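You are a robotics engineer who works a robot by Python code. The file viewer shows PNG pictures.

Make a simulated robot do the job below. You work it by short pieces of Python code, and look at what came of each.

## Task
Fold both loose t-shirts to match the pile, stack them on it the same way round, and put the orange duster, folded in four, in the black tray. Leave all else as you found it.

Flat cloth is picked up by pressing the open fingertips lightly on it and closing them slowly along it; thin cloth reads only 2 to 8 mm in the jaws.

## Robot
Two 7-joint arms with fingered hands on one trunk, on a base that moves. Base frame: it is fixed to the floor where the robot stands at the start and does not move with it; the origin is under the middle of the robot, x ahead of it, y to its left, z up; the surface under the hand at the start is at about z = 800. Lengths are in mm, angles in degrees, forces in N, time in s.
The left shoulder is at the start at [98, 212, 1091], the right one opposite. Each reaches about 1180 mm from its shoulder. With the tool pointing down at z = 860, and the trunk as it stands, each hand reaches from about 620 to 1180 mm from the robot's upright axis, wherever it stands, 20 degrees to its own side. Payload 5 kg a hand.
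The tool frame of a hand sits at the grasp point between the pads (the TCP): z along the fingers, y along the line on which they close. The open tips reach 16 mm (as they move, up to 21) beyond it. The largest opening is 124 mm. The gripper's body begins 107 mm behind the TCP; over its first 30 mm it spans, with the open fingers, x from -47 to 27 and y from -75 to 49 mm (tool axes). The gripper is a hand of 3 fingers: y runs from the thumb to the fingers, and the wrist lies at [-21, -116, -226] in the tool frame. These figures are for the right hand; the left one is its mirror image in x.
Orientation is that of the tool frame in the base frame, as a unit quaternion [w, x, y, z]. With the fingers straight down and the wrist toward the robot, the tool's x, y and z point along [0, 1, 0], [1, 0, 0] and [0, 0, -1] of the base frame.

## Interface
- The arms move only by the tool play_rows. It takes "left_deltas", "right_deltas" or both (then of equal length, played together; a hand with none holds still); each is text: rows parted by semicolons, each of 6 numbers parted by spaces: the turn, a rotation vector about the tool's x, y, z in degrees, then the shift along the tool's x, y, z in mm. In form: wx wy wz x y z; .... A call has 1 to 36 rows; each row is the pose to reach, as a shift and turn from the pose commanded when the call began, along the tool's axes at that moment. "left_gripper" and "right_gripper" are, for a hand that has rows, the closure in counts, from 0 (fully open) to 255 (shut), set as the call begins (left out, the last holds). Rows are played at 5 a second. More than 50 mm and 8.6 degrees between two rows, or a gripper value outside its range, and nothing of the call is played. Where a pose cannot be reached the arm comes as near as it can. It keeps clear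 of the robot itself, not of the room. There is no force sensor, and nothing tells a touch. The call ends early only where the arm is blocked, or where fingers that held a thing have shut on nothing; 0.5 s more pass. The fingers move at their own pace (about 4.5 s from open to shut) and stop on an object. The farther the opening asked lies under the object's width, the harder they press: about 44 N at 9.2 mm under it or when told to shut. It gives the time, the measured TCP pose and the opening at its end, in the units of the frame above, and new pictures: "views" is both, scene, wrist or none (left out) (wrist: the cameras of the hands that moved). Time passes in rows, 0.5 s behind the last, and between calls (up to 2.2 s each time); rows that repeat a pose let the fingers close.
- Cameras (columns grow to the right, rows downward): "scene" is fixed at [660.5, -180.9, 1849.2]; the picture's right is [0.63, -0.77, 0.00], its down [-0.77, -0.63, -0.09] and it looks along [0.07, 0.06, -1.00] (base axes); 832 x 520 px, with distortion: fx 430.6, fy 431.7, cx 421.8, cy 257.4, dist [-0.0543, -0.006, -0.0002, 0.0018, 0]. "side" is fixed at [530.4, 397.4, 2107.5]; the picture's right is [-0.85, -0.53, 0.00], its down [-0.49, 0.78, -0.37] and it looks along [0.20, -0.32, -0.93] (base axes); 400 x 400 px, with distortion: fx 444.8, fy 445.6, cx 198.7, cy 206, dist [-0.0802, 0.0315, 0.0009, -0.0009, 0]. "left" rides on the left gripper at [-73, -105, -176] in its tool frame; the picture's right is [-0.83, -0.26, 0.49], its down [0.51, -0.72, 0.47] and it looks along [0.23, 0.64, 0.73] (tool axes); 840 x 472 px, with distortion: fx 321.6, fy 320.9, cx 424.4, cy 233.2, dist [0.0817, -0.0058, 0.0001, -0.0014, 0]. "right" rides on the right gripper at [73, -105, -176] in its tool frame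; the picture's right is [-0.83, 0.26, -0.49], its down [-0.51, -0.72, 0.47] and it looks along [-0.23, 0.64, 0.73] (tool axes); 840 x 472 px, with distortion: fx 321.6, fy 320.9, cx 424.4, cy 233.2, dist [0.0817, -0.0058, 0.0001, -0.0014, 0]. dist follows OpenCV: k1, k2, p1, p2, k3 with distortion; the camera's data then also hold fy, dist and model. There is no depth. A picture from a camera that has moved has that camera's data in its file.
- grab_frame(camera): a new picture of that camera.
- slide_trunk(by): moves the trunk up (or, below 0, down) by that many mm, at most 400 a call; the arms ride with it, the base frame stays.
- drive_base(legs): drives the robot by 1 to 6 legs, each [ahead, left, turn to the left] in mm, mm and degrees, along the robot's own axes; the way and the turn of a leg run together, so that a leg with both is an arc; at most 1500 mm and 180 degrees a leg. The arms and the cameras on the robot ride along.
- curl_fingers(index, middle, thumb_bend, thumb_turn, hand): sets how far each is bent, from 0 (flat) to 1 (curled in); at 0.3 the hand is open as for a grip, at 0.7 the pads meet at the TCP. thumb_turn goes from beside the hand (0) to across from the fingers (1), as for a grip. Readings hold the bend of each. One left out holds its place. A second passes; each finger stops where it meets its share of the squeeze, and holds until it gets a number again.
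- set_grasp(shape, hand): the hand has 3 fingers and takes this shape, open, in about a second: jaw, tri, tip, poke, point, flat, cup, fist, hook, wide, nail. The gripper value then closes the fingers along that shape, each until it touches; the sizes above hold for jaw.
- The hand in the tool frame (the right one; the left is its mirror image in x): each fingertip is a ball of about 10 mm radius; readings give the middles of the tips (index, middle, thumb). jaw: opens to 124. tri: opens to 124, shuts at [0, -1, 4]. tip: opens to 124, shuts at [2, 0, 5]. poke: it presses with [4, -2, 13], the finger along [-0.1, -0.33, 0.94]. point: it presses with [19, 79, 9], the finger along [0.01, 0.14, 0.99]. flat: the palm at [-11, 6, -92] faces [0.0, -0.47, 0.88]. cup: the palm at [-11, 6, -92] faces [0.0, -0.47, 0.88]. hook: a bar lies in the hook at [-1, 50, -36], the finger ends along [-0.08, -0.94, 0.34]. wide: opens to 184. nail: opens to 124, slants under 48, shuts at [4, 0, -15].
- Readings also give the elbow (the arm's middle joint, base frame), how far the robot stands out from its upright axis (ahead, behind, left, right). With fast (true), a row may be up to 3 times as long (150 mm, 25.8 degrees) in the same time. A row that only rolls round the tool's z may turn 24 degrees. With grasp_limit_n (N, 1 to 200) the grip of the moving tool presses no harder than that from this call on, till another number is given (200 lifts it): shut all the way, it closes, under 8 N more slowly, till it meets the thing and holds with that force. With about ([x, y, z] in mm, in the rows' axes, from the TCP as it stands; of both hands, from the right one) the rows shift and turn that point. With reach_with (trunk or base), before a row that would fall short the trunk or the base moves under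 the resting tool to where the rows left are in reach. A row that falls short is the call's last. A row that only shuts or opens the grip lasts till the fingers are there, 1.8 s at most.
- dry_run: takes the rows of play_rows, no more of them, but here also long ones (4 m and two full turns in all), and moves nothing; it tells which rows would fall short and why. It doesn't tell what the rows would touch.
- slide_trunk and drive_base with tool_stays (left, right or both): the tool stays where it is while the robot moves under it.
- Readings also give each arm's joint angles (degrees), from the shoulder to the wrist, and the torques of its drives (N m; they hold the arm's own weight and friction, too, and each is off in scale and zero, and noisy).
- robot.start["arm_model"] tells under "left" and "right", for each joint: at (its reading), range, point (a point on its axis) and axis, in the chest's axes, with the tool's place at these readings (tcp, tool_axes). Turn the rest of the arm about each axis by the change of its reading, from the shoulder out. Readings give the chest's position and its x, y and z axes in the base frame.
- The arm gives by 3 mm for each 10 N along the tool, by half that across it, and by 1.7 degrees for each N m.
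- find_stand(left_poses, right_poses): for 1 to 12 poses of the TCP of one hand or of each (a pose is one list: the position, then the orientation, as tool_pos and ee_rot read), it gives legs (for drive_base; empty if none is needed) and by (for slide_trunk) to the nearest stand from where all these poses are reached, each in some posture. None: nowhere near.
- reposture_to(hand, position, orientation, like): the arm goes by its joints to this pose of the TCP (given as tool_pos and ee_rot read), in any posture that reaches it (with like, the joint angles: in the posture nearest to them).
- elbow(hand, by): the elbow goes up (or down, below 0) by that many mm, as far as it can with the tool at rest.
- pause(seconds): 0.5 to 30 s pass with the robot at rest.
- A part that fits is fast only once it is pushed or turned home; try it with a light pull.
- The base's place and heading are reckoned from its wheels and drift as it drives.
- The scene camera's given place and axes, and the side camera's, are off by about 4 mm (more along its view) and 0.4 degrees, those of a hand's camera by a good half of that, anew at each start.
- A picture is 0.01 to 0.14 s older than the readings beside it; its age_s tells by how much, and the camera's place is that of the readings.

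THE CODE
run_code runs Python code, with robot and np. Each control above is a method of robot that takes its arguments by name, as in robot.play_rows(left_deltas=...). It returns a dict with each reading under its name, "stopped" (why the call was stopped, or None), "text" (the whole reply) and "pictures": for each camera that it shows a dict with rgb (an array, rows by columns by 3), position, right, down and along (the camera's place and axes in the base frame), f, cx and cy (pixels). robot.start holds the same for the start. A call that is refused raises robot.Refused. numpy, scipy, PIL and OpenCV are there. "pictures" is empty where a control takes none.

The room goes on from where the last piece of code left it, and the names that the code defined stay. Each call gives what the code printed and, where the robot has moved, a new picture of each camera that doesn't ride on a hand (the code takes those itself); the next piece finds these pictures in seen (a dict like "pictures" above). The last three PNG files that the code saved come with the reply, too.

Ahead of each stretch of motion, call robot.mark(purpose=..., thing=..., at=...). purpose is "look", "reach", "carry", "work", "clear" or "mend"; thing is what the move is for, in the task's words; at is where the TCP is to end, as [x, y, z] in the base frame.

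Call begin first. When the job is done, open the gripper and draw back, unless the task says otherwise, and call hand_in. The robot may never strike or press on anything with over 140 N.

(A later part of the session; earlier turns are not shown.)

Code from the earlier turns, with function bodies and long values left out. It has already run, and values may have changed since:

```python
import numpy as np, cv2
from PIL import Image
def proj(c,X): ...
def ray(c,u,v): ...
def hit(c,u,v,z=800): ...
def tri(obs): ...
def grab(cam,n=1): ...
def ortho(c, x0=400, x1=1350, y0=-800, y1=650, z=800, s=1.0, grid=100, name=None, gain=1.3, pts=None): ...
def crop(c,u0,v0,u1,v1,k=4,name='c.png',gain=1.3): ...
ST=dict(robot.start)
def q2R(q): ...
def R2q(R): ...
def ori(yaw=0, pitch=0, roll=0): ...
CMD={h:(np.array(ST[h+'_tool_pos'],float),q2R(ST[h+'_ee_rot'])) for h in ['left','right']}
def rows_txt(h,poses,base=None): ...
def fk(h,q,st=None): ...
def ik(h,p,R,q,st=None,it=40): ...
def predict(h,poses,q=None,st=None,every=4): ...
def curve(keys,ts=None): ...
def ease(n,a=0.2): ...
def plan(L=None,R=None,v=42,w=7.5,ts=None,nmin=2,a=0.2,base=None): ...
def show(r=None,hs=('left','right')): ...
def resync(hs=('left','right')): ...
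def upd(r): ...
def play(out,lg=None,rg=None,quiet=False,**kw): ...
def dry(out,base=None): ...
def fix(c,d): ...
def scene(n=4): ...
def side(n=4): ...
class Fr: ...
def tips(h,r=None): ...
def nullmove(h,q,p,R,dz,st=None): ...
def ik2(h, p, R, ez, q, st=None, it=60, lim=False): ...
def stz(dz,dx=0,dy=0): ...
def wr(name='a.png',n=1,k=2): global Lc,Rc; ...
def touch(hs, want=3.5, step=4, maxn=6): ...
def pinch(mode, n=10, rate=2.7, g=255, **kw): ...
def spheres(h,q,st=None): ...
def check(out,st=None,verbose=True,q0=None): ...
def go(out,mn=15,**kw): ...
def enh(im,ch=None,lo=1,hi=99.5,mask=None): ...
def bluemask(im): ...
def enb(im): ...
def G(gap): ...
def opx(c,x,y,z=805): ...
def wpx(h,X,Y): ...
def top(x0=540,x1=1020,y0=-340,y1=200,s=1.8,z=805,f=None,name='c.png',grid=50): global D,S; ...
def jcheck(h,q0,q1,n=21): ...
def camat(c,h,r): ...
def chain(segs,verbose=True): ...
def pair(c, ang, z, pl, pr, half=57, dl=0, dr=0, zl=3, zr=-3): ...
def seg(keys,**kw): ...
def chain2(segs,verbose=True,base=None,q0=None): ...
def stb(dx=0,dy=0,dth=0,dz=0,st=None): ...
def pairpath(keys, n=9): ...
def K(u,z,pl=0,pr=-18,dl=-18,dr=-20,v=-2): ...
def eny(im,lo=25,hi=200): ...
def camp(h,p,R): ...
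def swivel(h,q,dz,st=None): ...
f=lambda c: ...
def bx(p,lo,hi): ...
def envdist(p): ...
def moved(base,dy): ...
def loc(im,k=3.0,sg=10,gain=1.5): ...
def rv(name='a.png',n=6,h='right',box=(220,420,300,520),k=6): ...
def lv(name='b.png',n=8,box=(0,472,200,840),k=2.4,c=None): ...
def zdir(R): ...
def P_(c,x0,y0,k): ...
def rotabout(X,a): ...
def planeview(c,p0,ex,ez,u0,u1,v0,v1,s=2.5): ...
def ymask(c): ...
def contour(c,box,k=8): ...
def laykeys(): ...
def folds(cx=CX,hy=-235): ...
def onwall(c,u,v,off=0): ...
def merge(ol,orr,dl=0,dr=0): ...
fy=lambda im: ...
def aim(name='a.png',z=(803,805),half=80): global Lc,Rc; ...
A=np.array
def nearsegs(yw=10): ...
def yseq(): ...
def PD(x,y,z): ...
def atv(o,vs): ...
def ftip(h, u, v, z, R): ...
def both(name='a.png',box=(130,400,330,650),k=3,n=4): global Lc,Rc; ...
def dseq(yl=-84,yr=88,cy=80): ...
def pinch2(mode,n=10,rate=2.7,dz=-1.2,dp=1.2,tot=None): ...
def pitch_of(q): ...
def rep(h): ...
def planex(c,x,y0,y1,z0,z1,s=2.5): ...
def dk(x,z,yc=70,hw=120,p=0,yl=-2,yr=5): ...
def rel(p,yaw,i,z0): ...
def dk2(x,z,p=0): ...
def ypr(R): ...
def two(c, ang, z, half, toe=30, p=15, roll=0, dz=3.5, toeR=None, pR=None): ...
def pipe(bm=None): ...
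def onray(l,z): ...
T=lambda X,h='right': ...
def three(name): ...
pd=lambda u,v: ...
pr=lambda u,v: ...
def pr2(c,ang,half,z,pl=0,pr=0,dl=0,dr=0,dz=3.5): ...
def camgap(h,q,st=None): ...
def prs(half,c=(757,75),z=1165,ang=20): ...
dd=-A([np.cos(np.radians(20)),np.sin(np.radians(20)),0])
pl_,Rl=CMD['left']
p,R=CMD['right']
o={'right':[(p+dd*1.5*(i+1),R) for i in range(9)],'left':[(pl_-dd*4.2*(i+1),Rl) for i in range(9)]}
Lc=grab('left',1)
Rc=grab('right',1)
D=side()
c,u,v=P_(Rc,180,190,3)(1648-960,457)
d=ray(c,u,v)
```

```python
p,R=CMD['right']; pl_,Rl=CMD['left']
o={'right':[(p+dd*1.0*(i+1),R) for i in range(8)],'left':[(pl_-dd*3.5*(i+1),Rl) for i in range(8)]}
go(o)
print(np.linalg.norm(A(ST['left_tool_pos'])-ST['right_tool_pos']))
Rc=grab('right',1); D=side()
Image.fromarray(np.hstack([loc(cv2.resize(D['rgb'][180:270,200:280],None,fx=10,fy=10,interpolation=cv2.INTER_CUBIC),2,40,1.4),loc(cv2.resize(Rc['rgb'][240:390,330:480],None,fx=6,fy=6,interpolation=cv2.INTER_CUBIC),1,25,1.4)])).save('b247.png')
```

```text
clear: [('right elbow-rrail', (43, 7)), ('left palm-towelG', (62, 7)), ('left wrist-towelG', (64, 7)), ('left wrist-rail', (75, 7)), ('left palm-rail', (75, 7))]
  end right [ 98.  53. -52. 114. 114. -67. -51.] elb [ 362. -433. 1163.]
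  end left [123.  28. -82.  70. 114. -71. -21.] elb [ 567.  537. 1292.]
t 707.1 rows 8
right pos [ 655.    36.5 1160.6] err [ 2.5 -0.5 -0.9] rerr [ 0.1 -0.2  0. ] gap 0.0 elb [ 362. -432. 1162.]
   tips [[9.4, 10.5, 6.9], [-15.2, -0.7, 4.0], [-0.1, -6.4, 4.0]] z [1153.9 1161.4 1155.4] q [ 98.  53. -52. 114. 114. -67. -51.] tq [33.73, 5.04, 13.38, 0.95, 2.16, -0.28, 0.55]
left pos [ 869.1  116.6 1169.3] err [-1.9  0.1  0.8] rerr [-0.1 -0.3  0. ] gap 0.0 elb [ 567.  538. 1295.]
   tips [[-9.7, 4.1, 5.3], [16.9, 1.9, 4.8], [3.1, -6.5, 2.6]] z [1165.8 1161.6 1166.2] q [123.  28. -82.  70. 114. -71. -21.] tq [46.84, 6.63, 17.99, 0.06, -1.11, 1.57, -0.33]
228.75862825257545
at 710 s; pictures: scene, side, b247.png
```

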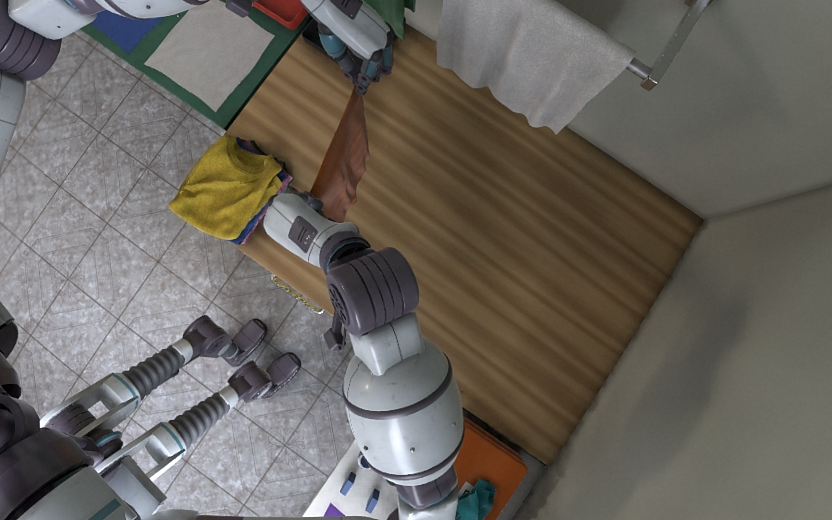

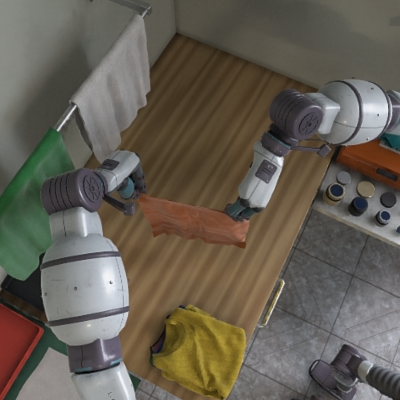

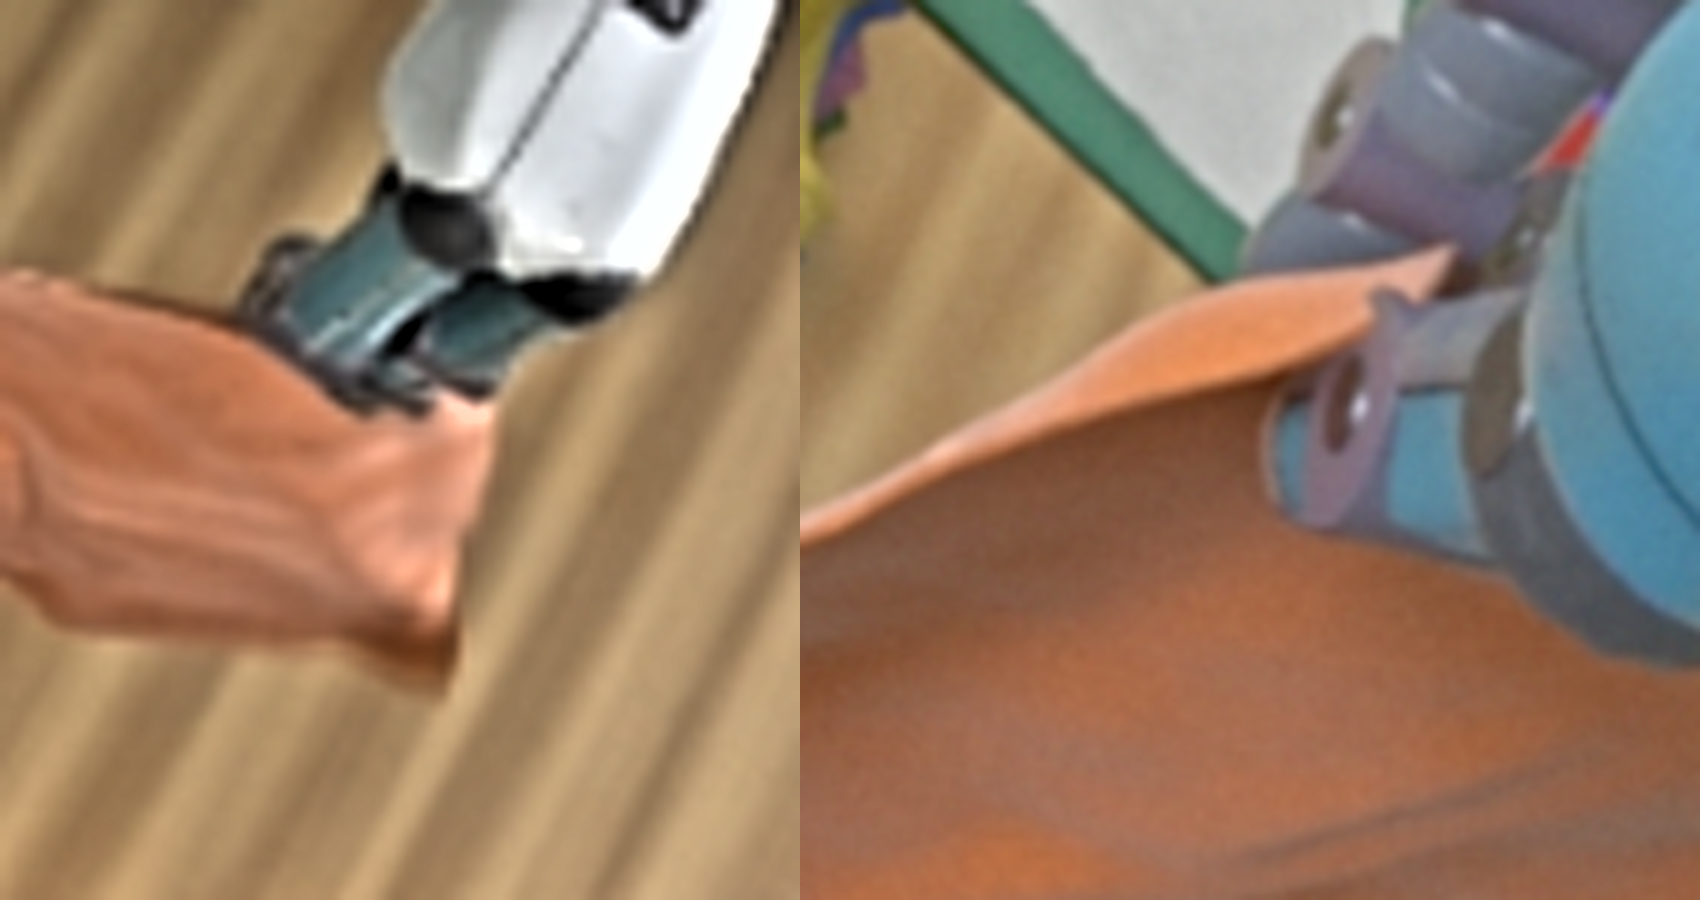

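```python
p,R=CMD['right']; pl_,Rl=CMD['left']
go({'right':[(p+dd*1.0*(i+1),R) for i in range(4)],'left':[(pl_-dd*2.5*(i+1),Rl) for i in range(4)]},quiet=True)
p,R=CMD['right']
play({'right':[(p,R),(p,R),(p-dd*3,R),(p-dd*6,R)]},grasp_limit_n=18)
print(np.linalg.norm(A(ST['left_tool_pos'])-ST['right_tool_pos']),ST['left_tool_pos'])
Rc=grab('right',3); Lc=grab('left',3); D=side(); S=scene()
Image.fromarray(np.vstack([Lc['rgb'],Rc['rgb']])).save('w248.png')
Image.fromarray(np.hstack([loc(cv2.resize(D['rgb'][170:270,120:280],None,fx=7,fy=7,interpolation=cv2.INTER_CUBIC),2,40,1.4),loc(cv2.resize(Rc['rgb'][240:380,330:480],None,fx=5,fy=5,interpolation=cv2.INTER_CUBIC),1,25,1.4)])).save('b248.png')
```

```text
clear: [('right elbow-rrail', (41, 3)), ('left palm-towelG', (52, 3)), ('left wrist-towelG', (55, 3)), ('left wrist-rail', (66, 3)), ('left palm-rail', (66, 3))]
  end right [ 98.  54. -52. 115. 114. -67. -51.] elb [ 359. -435. 1163.]
  end left [123.  27. -82.  68. 114. -72. -23.] elb [ 569.  532. 1294.]
t 712.3 rows 4
right pos [ 656.4   36.8 1160.5] err [ 2.  -0.9 -1. ] rerr [ 0.  -0.1 -0.1] gap 0.0 elb [ 364. -431. 1162.]
   tips [[6.4, 10.9, 6.3], [-16.5, -1.0, 2.1], [-1.7, -5.4, 3.6]] z [1155.4 1163.3 1156.4] q [ 98.  53. -52. 114. 114. -67. -51.] tq [34.97, 4.82, 13.24, -0.81, 1.56, 0.44, 0.29]
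238.83628283826556 [879.8, 120.8, 1169.4]
at 713 s; pictures: scene, side, w248.png, b248.png
```

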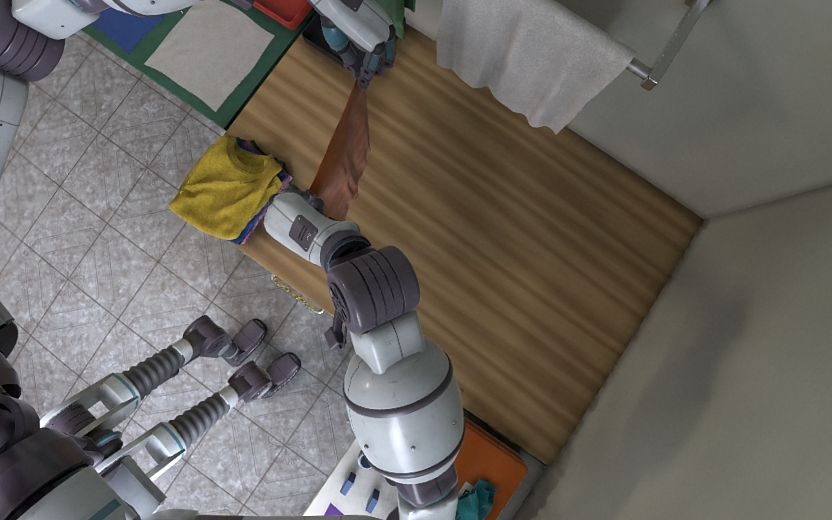

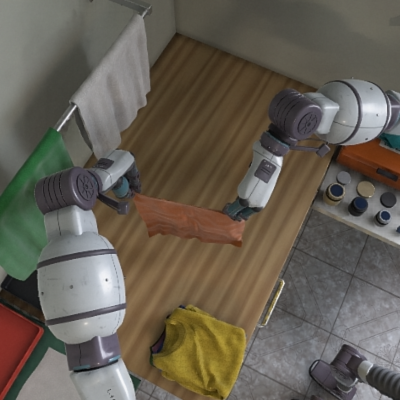

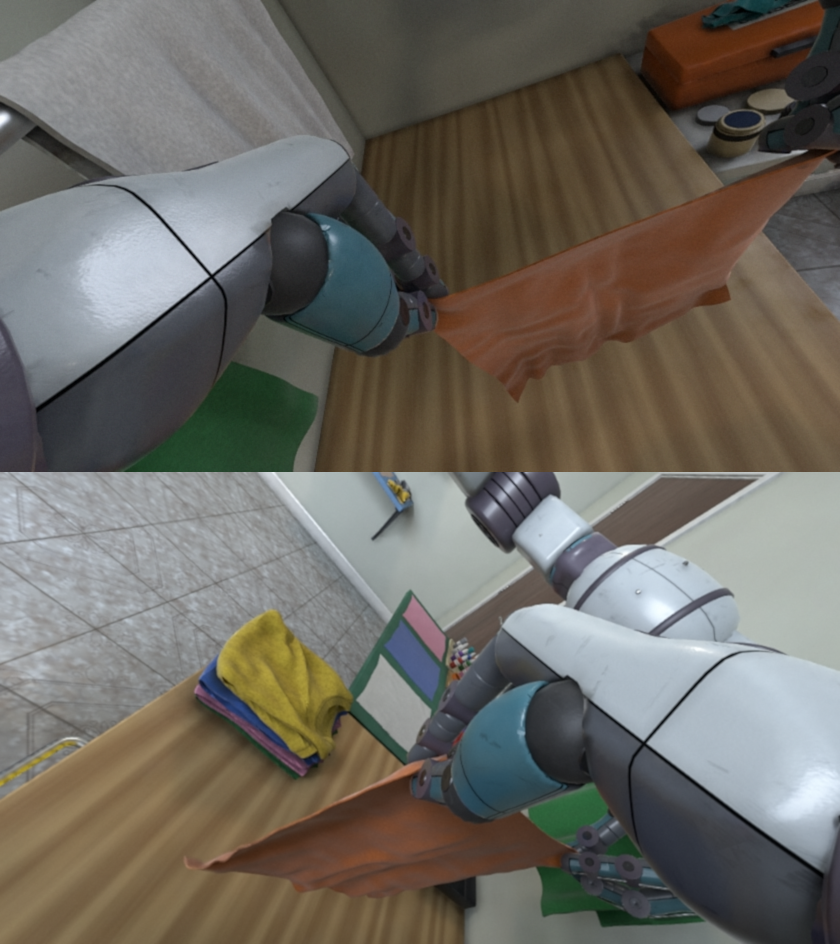

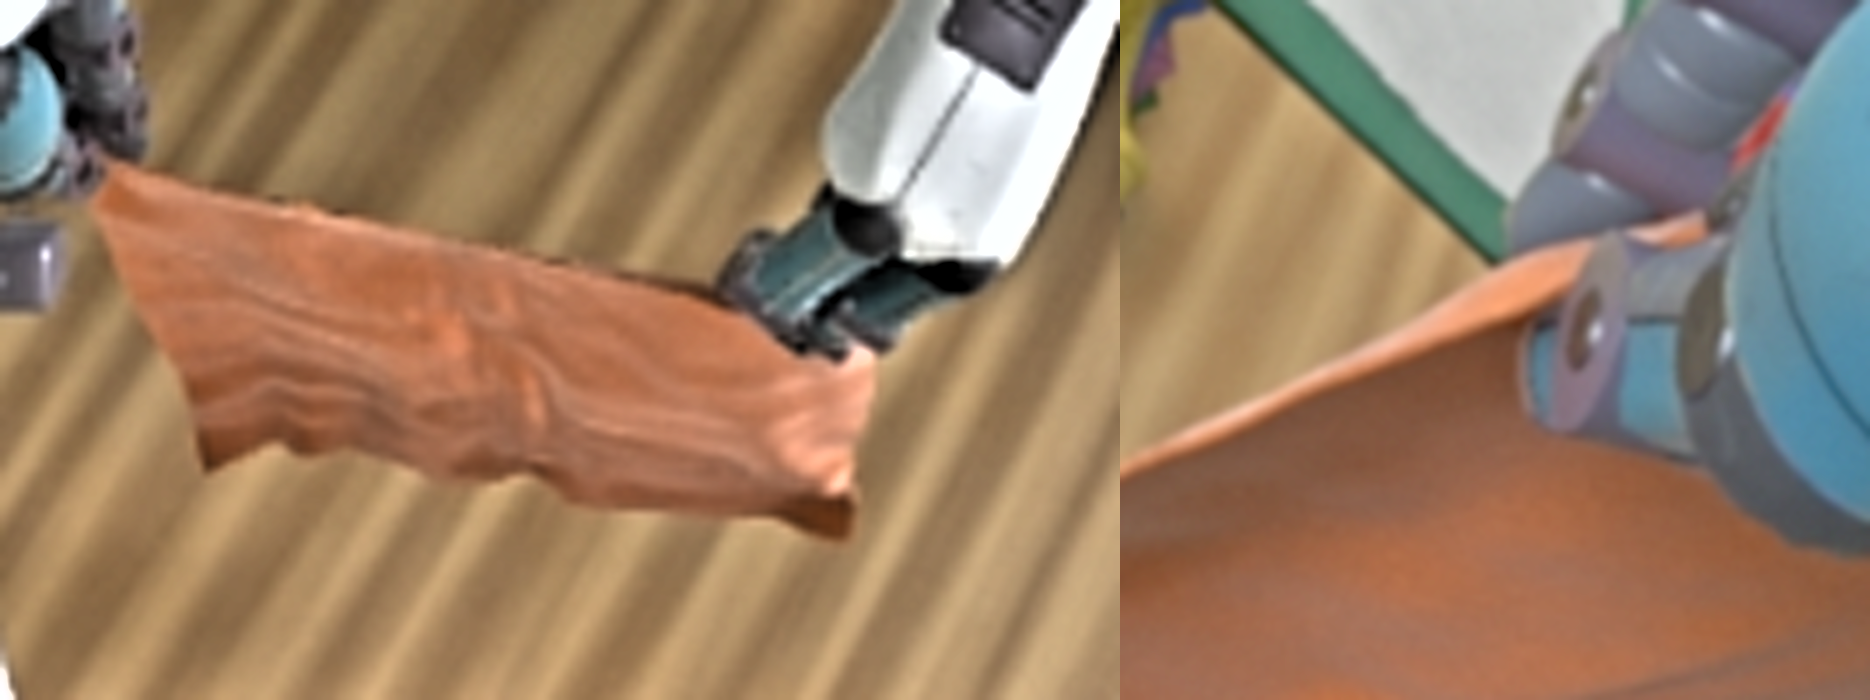

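```python
ANG=12.; U=A([np.cos(np.radians(ANG)),np.sin(np.radians(ANG))]); V=A([-U[1],U[0]]); C0=A([800.,60.]); HF=120.3
def fp(v,z,t=0,du=0,ang=ANG,rl=5,rr=-10,hf=None,dzr=0):
    # v: along the fold direction; t: lean of both hands, >0 fingertips toward +V
    d=A([np.cos(np.radians(ang)),np.sin(np.radians(ang))]); c=C0+V*v+U*du; hf=hf or HF
    return (np.r_[c+hf*d,z+3.5],ori(ang-90,-t,rl)),(np.r_[c-hf*d,z-3.5+dzr],ori(ang+85,t,rr))
sA=seg([fp(-30,1135,8,du=-10,ang=15,rl=0,rr=-14),fp(-70,1100,0)],v=25)
sB=seg([fp(-10,1065,-4),fp(70,1000,-8),fp(150,940,-10)],v=20)
sC=seg([fp(100,938,0),fp(40,910,10),fp(-10,828,22)],v=15)
outs=chain2([sA,sB,sC]); print(chain2.ms)
```

```text
clear: [('left wrist-towelG', (37, 5)), ('left palm-towelW', (43, 6)), ('right elbow-rrail', (45, 0)), ('left wrist-rail', (47, 4)), ('left palm-towelG', (51, 1))]
  end left [120.  15. -85.  60. 105. -63. -34.] elb [ 593.  435. 1276.]
  end right [101.  52. -59. 105. 108. -80. -53.] elb [ 378. -423. 1172.]
clear: [('left wrist-towelG', (37, 0)), ('left palm-towelW', (45, 0)), ('left wrist-rail', (50, 0)), ('left palm-towelG', (52, 7)), ('right elbow-rrail', (52, 0))]
  end left [103.  43. -80.  81. 110. -50. -49.] elb [ 503.  650. 1161.]
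  end right [ 97.  32. -74. 112.  80. -72. -29.] elb [ 474. -299. 1108.]
clear: [('left wrist-towelG', (37, 13)), ('left wrist-towelW', (44, 18)), ('right elbow-toolbox', (50, 18)), ('right elbow-teal', (51, 18)), ('left palm-towelG', (52, 8))]
  end left [109.   9. -97.  51.  94. -64. -36.] elb [ 593.  387. 1173.]
  end right [ 72.  49. -58.  97. 116. -57. -80.] elb [ 316. -404. 1017.]
[37, 37, 37]
at 713 s; pictures: none, as the robot has not moved
```

```python
robot.mark(purpose='work',thing='orange duster',at=[886,232,944])
go(plan(**sA),quiet=True); go(plan(**sB))
top(600,1000,-120,320,s=2.0,name='t249.png')
Rc=grab('right',3); Lc=grab('left',3)
Image.fromarray(np.vstack([Lc['rgb'],Rc['rgb']])).save('w249.png')
```

```text
clear: [('left wrist-towelG', (37, 5)), ('left palm-towelW', (43, 6)), ('right elbow-rrail', (45, 0)), ('left wrist-rail', (47, 4)), ('left palm-towelG', (51, 1))]
  end left [120.  15. -85.  60. 105. -63. -34.] elb [ 593.  435. 1276.]
  end right [101.  52. -59. 105. 108. -80. -53.] elb [ 378. -423. 1172.]
clear: [('left wrist-towelG', (37, 0)), ('left palm-towelW', (45, 0)), ('left wrist-rail', (50, 0)), ('left palm-towelG', (52, 7)), ('right elbow-rrail', (53, 0))]
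  end left [103.  43. -79.  81. 109. -50. -49.] elb [ 503.  649. 1158.]
  end right [ 97.  32. -74. 112.  80. -72. -29.] elb [ 474. -298. 1106.]
t 719.0 rows 17
left pos [885.8 232.1 943. ] err [-0.7  0.4 -0.5] rerr [ 0.1 -0.   0.1] gap 0.0 elb [ 503.  650. 1161.]
   tips [[-9.5, 4.1, 4.5], [16.9, 1.9, 4.8], [3.1, -6.5, 2.6]] z [938.5 940.1 939.6] q [104.  43. -80.  82. 110. -50. -49.] tq [42.8, 8.5, 19.87, 3.53, -0.19, 1.68, -0.18]
right pos [652.4 180.8 936.3] err [ 1.3 -0.9 -0.2] rerr [-0.   0.   0.1] gap 0.0 elb [ 475. -299. 1108.]
   tips [[6.4, 10.9, 6.3], [-16.5, -1.0, 2.1], [-1.7, -5.4, 3.6]] z [927.2 937.3 934. ] q [ 97.  32. -74. 112.  80. -72. -29.] tq [38.05, -0.66, 13.39, 3.77, 1.71, -0.1, 0.47]
at 719 s; pictures: scene, side, t249.png, w249.png
```

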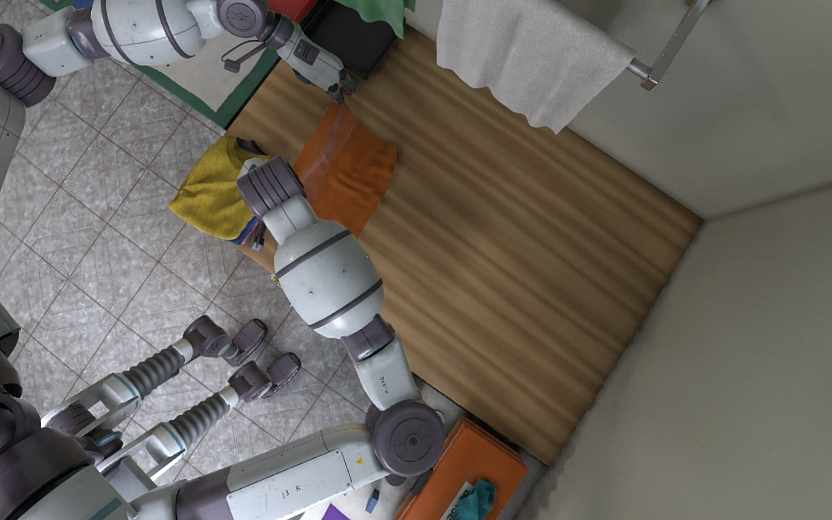

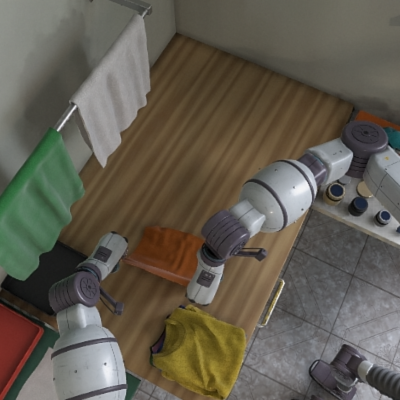

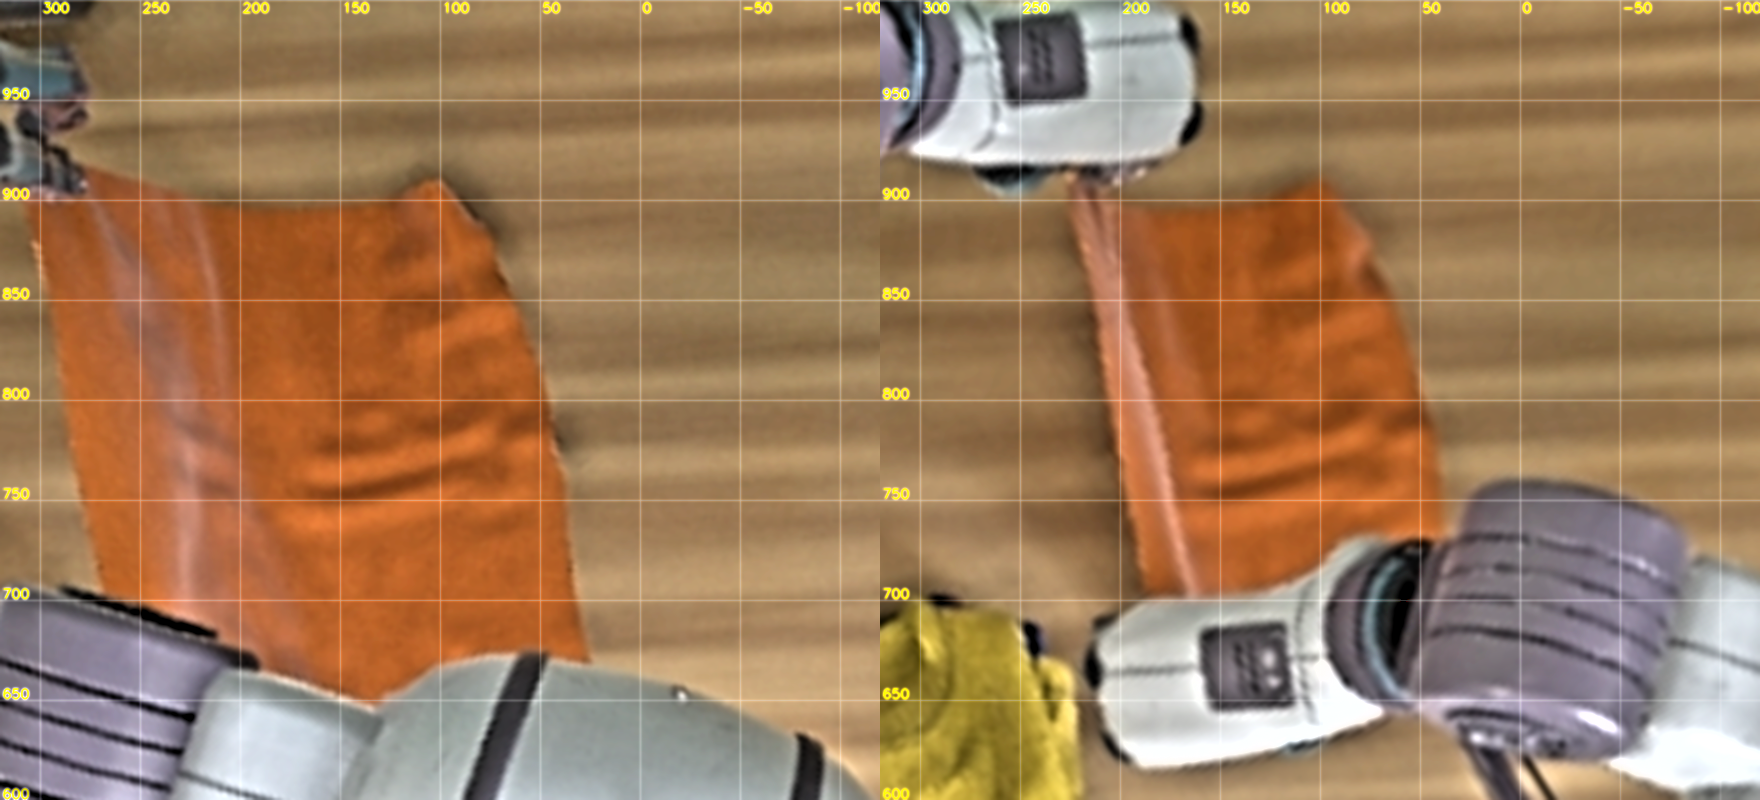

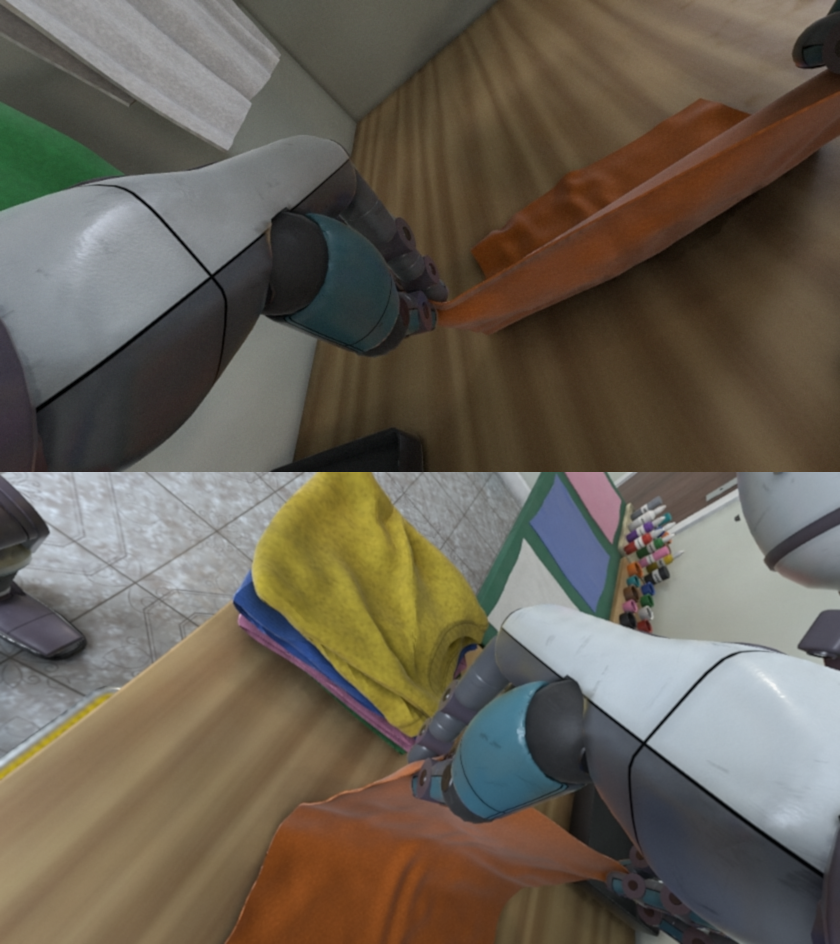

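```python
Lc=grab('left',8); Rc=grab('right',6)
Image.fromarray(loc(cv2.resize(Lc['rgb'][80:300,450:760],None,fx=5,fy=5,interpolation=cv2.INTER_CUBIC),1,25,1.5)).save('l250.png')
Image.fromarray(np.hstack([loc(ortho(c,600,960,-30,260,z=803,s=2.6,grid=50,gain=1),1,25,1.3) for c in (Lc,Rc)])).save('o250.png')
S=scene(); D=side()
Image.fromarray(np.hstack([loc(ortho(c,830,950,30,170,z=803,s=6,grid=50,gain=1),3,60,1.3) for c in (S,D)])).save('t250.png')
```

```text
at 719 s; pictures: l250.png, o250.png, t250.png
```

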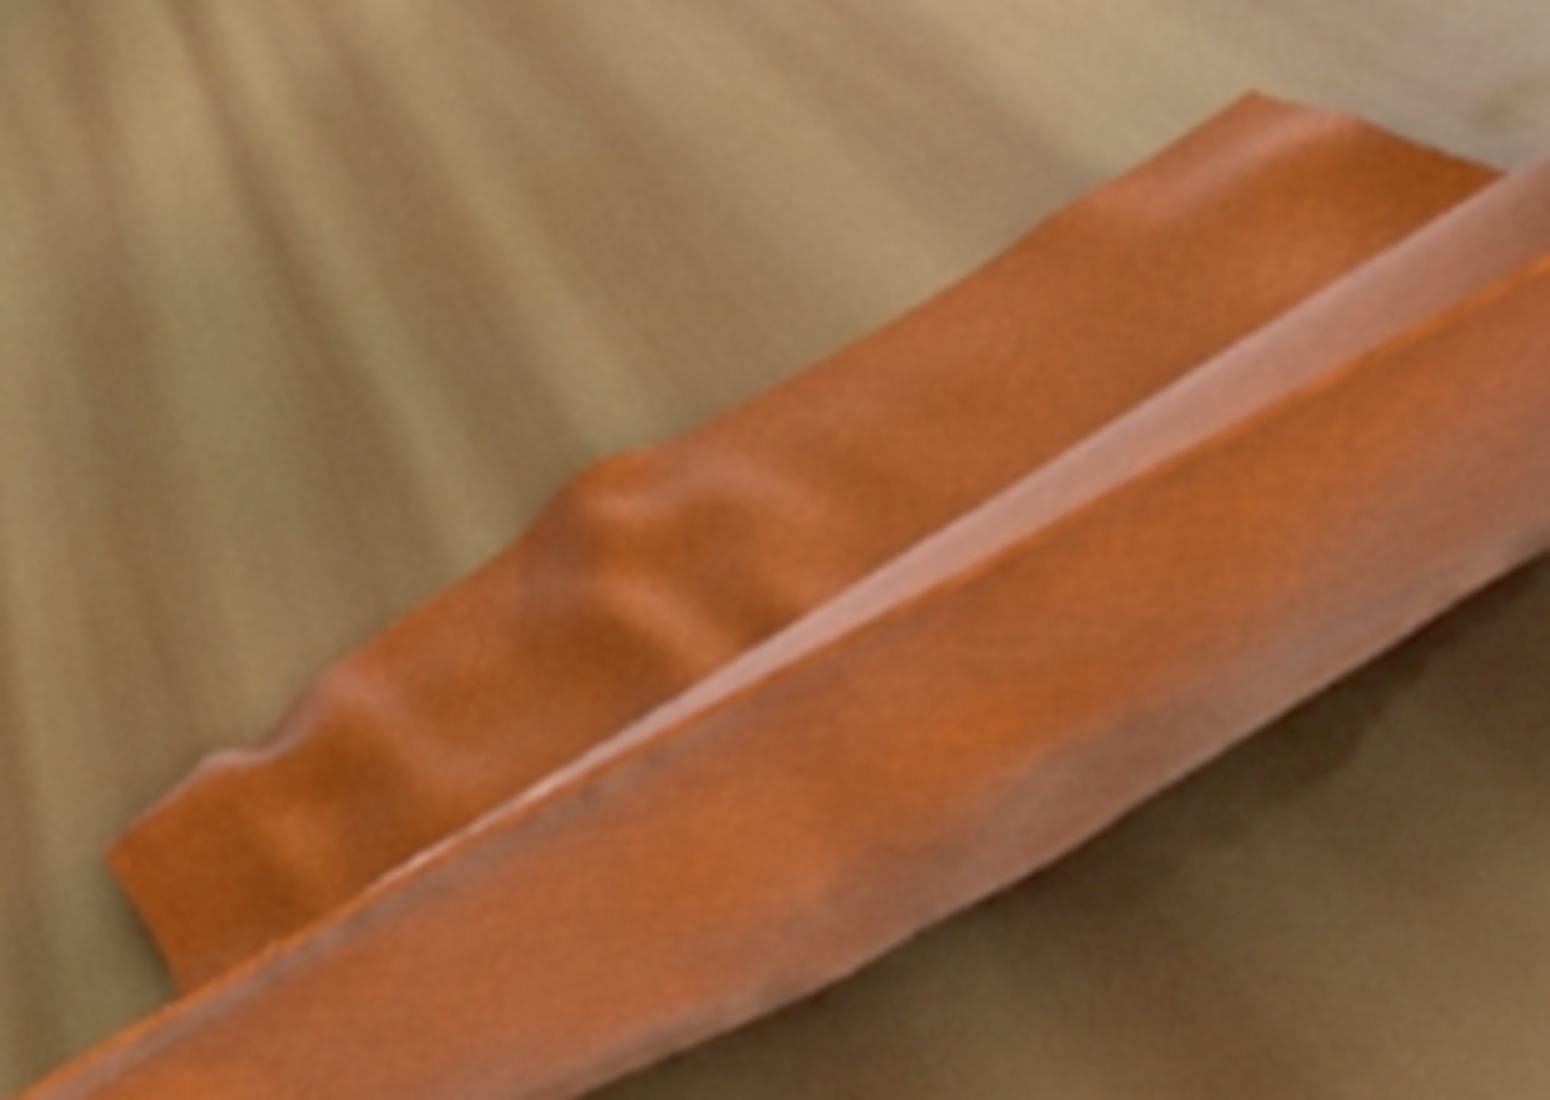

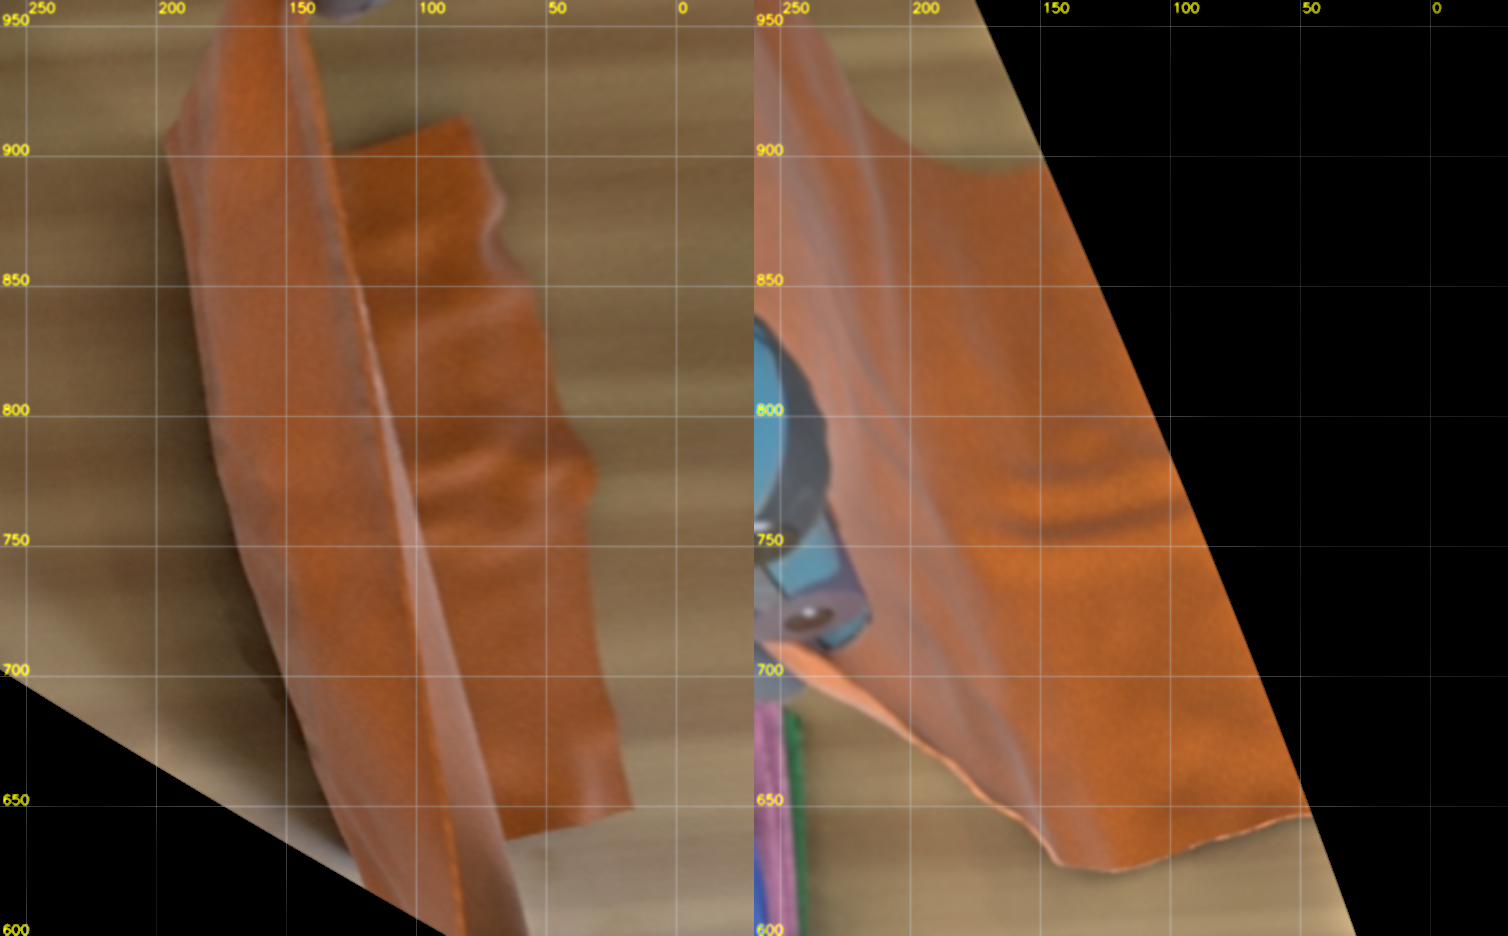

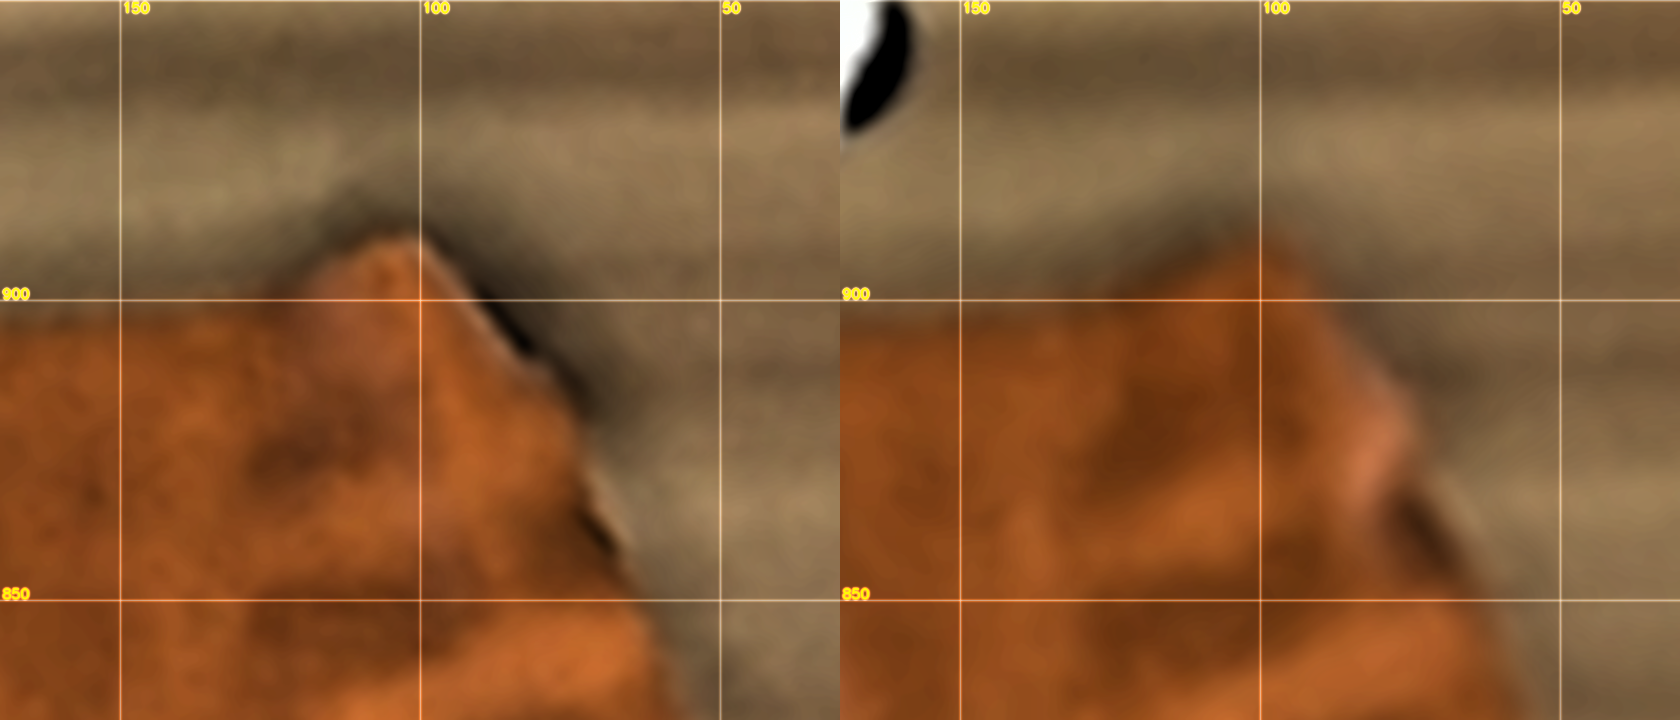

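```python
sC=seg([fp(105,935,-2,du=-5),fp(48,898,8,du=-13,ang=12.5),fp(9,838,15,du=-18,ang=13,rr=-5),fp(4,827,16,du=-19,ang=13,rr=-4)],v=16)
robot.mark(purpose='work',thing='orange duster',at=[897,87,830])
go(plan(**sC),mn=35)
top(600,960,-60,260,s=2.6,name='t251.png')
Rc=grab('right',5); Lc=grab('left',5)
Image.fromarray(np.vstack([Lc['rgb'],Rc['rgb']])).save('w251.png')
```

```text
clear: [('left wrist-towelG', (57, 14)), ('right elbow-teal', (62, 15)), ('left palm-towelG', (65, 6)), ('right elbow-toolbox', (65, 15)), ('left wrist-towelW', (79, 15))]
  end left [109.  17. -96.  63.  93. -58. -31.] elb [ 587.  448. 1169.]
  end right [ 77.  48. -63.  99. 111. -61. -72.] elb [ 337. -401. 1033.]
t 723.0 rows 16
left pos [896.8  85.6 831.9] err [-1.  -1.4  1.4] rerr [-0.2 -0.   0.2] gap 0.0 elb [ 587.  448. 1170.]
   tips [[-9.9, 4.7, 5.3], [16.9, 1.9, 4.8], [3.1, -6.5, 2.6]] z [824.7 828.2 831.4] q [108.  17. -96.  63.  93. -58. -31.] tq [50.04, 6.13, 16.74, 2.09, -0.89, 1.06, -0.11]
right pos [664.8  32.1 823.6] err [ 1.4 -0.8  0.1] rerr [-0.3 -0.  -0.2] gap 0.0 elb [ 336. -399. 1030.]
   tips [[6.4, 10.9, 6.3], [-16.5, -1.0, 2.1], [-1.7, -5.4, 3.6]] z [820.2 822.4 818.8] q [ 76.  48. -62.  98. 111. -62. -72.] tq [33.52, 8.76, 12.54, 6.27, 1.87, -0.86, 0.4]
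at 723 s; pictures: scene, side, t251.png, w251.png
```

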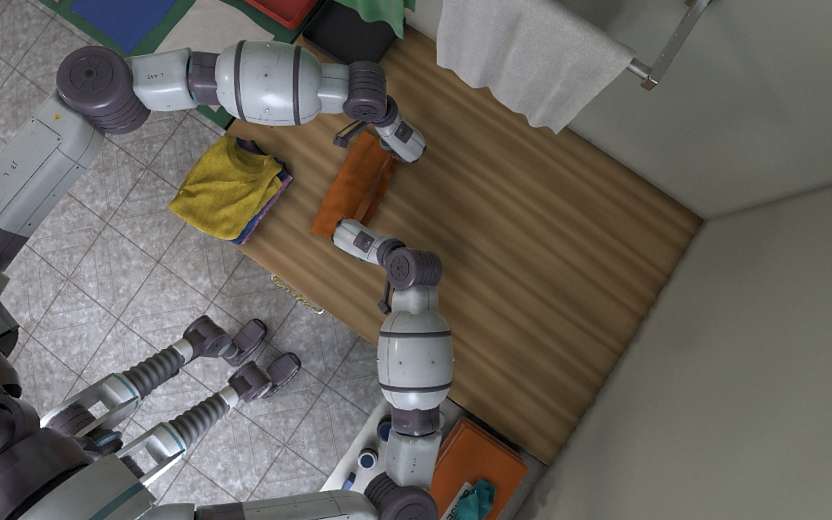

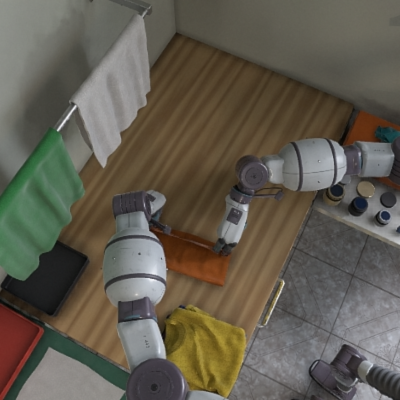

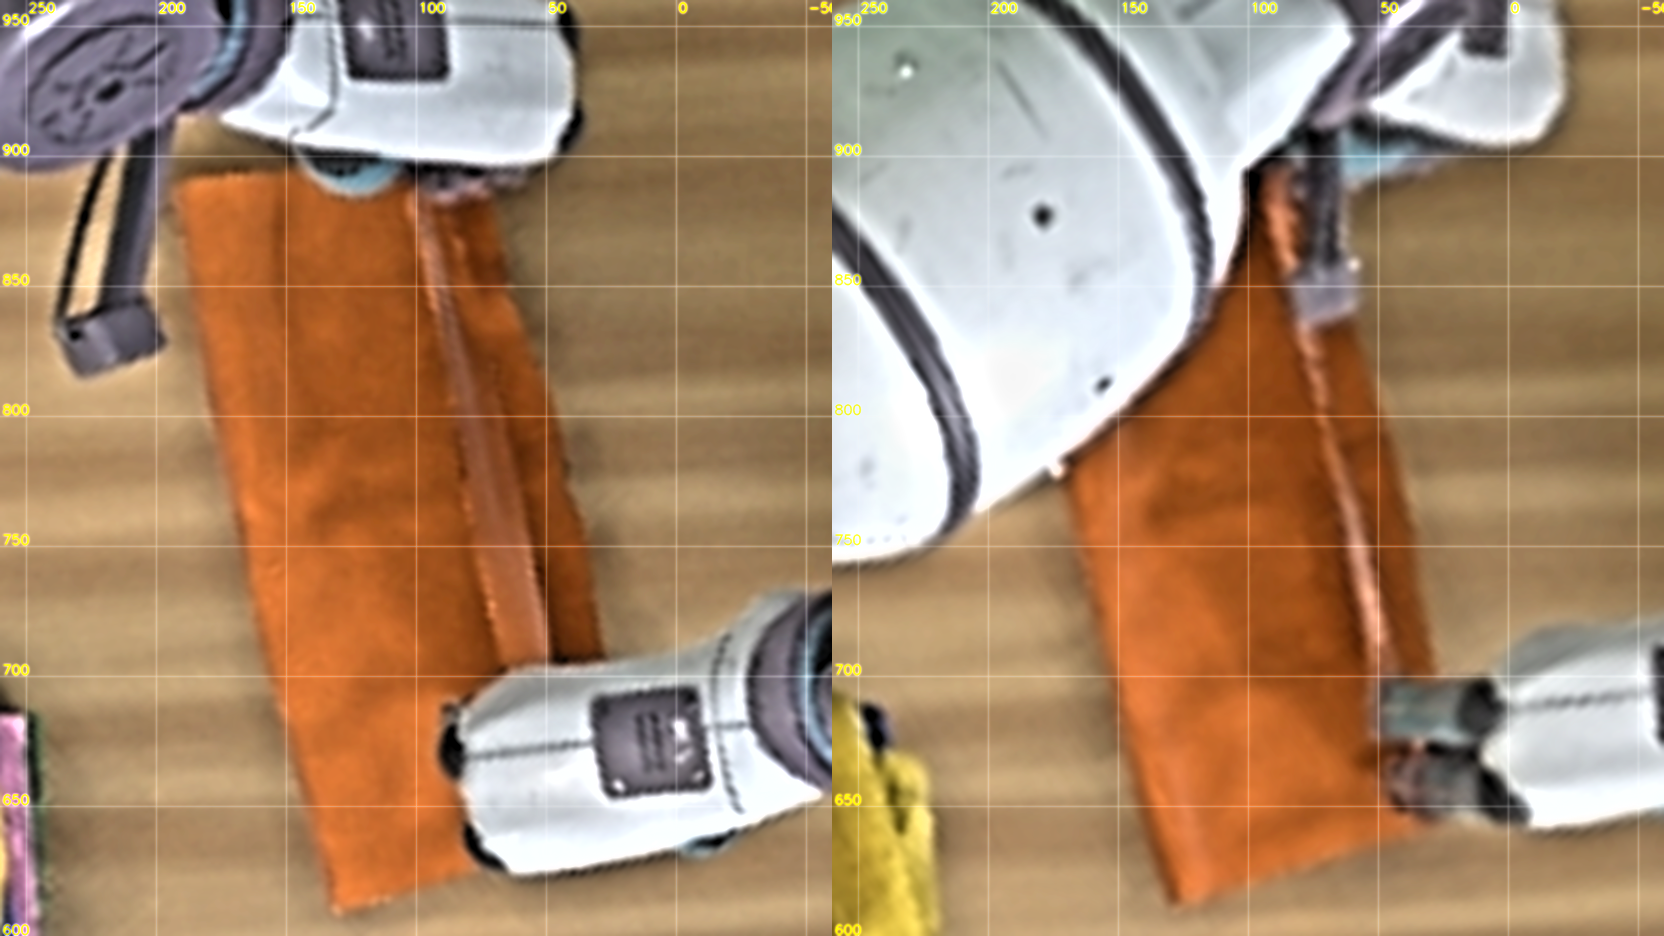

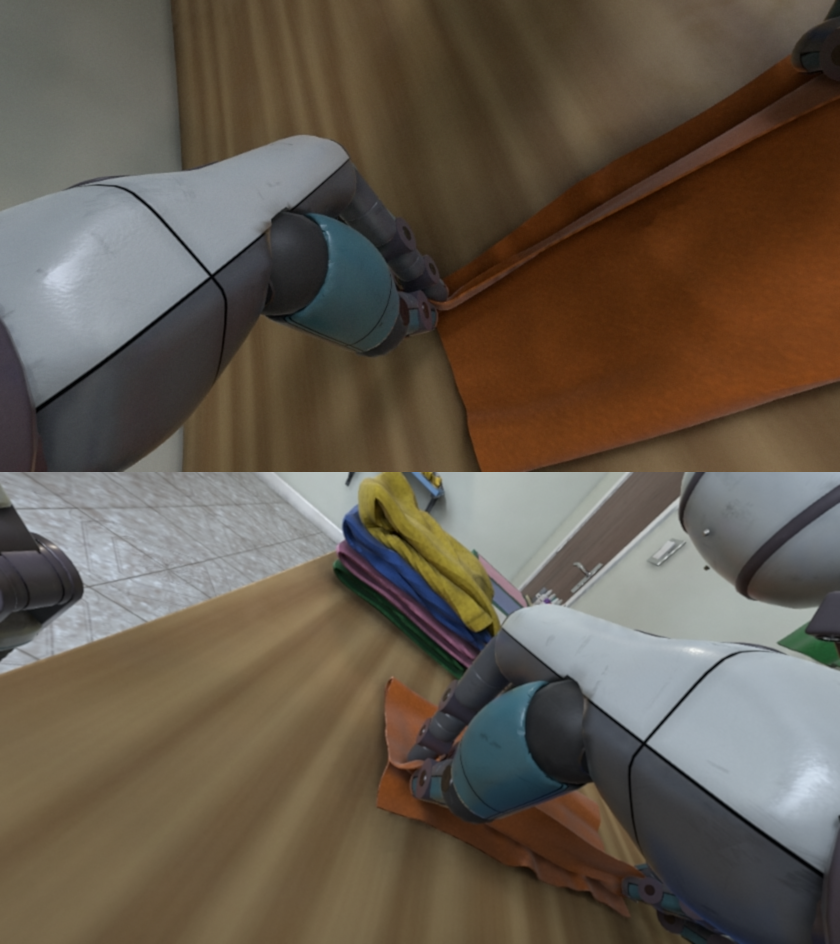

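```python
import inspect
show()
```

```text
left pos [896.8  85.6 831.9] err [-1.  -1.4  1.4] rerr [-0.2 -0.   0.2] gap 0.0 elb [ 587.  448. 1170.]
   tips [[-9.9, 4.7, 5.3], [16.9, 1.9, 4.8], [3.1, -6.5, 2.6]] z [824.7 828.2 831.4] q [108.  17. -96.  63.  93. -58. -31.] tq [50.04, 6.13, 16.74, 2.09, -0.89, 1.06, -0.11]
right pos [664.8  32.1 823.6] err [ 1.4 -0.8  0.1] rerr [-0.3 -0.  -0.2] gap 0.0 elb [ 336. -399. 1030.]
   tips [[6.4, 10.9, 6.3], [-16.5, -1.0, 2.1], [-1.7, -5.4, 3.6]] z [820.2 822.4 818.8] q [ 76.  48. -62.  98. 111. -62. -72.] tq [33.52, 8.76, 12.54, 6.27, 1.87, -0.86, 0.4]
at 723 s; pictures: none, as the robot has not moved
```

```python
top(560,1000,-100,280,2.0,805,name='p252.png')
Lc=grab('left',3);Rc=grab('right',3)
Image.fromarray(np.vstack([Lc['rgb'],Rc['rgb']])).save('p253.png')
print(C0,U,V,HF)
S=scene(); Image.fromarray(cv2.resize(S['rgb'],None,fx=2,fy=2,interpolation=cv2.INTER_CUBIC)).save('p254.png')
```

```text
[800.  60.] [0.9781476  0.20791169] [-0.20791169  0.9781476 ] 120.3
at 723 s; pictures: p252.png, p253.png, p254.png
```

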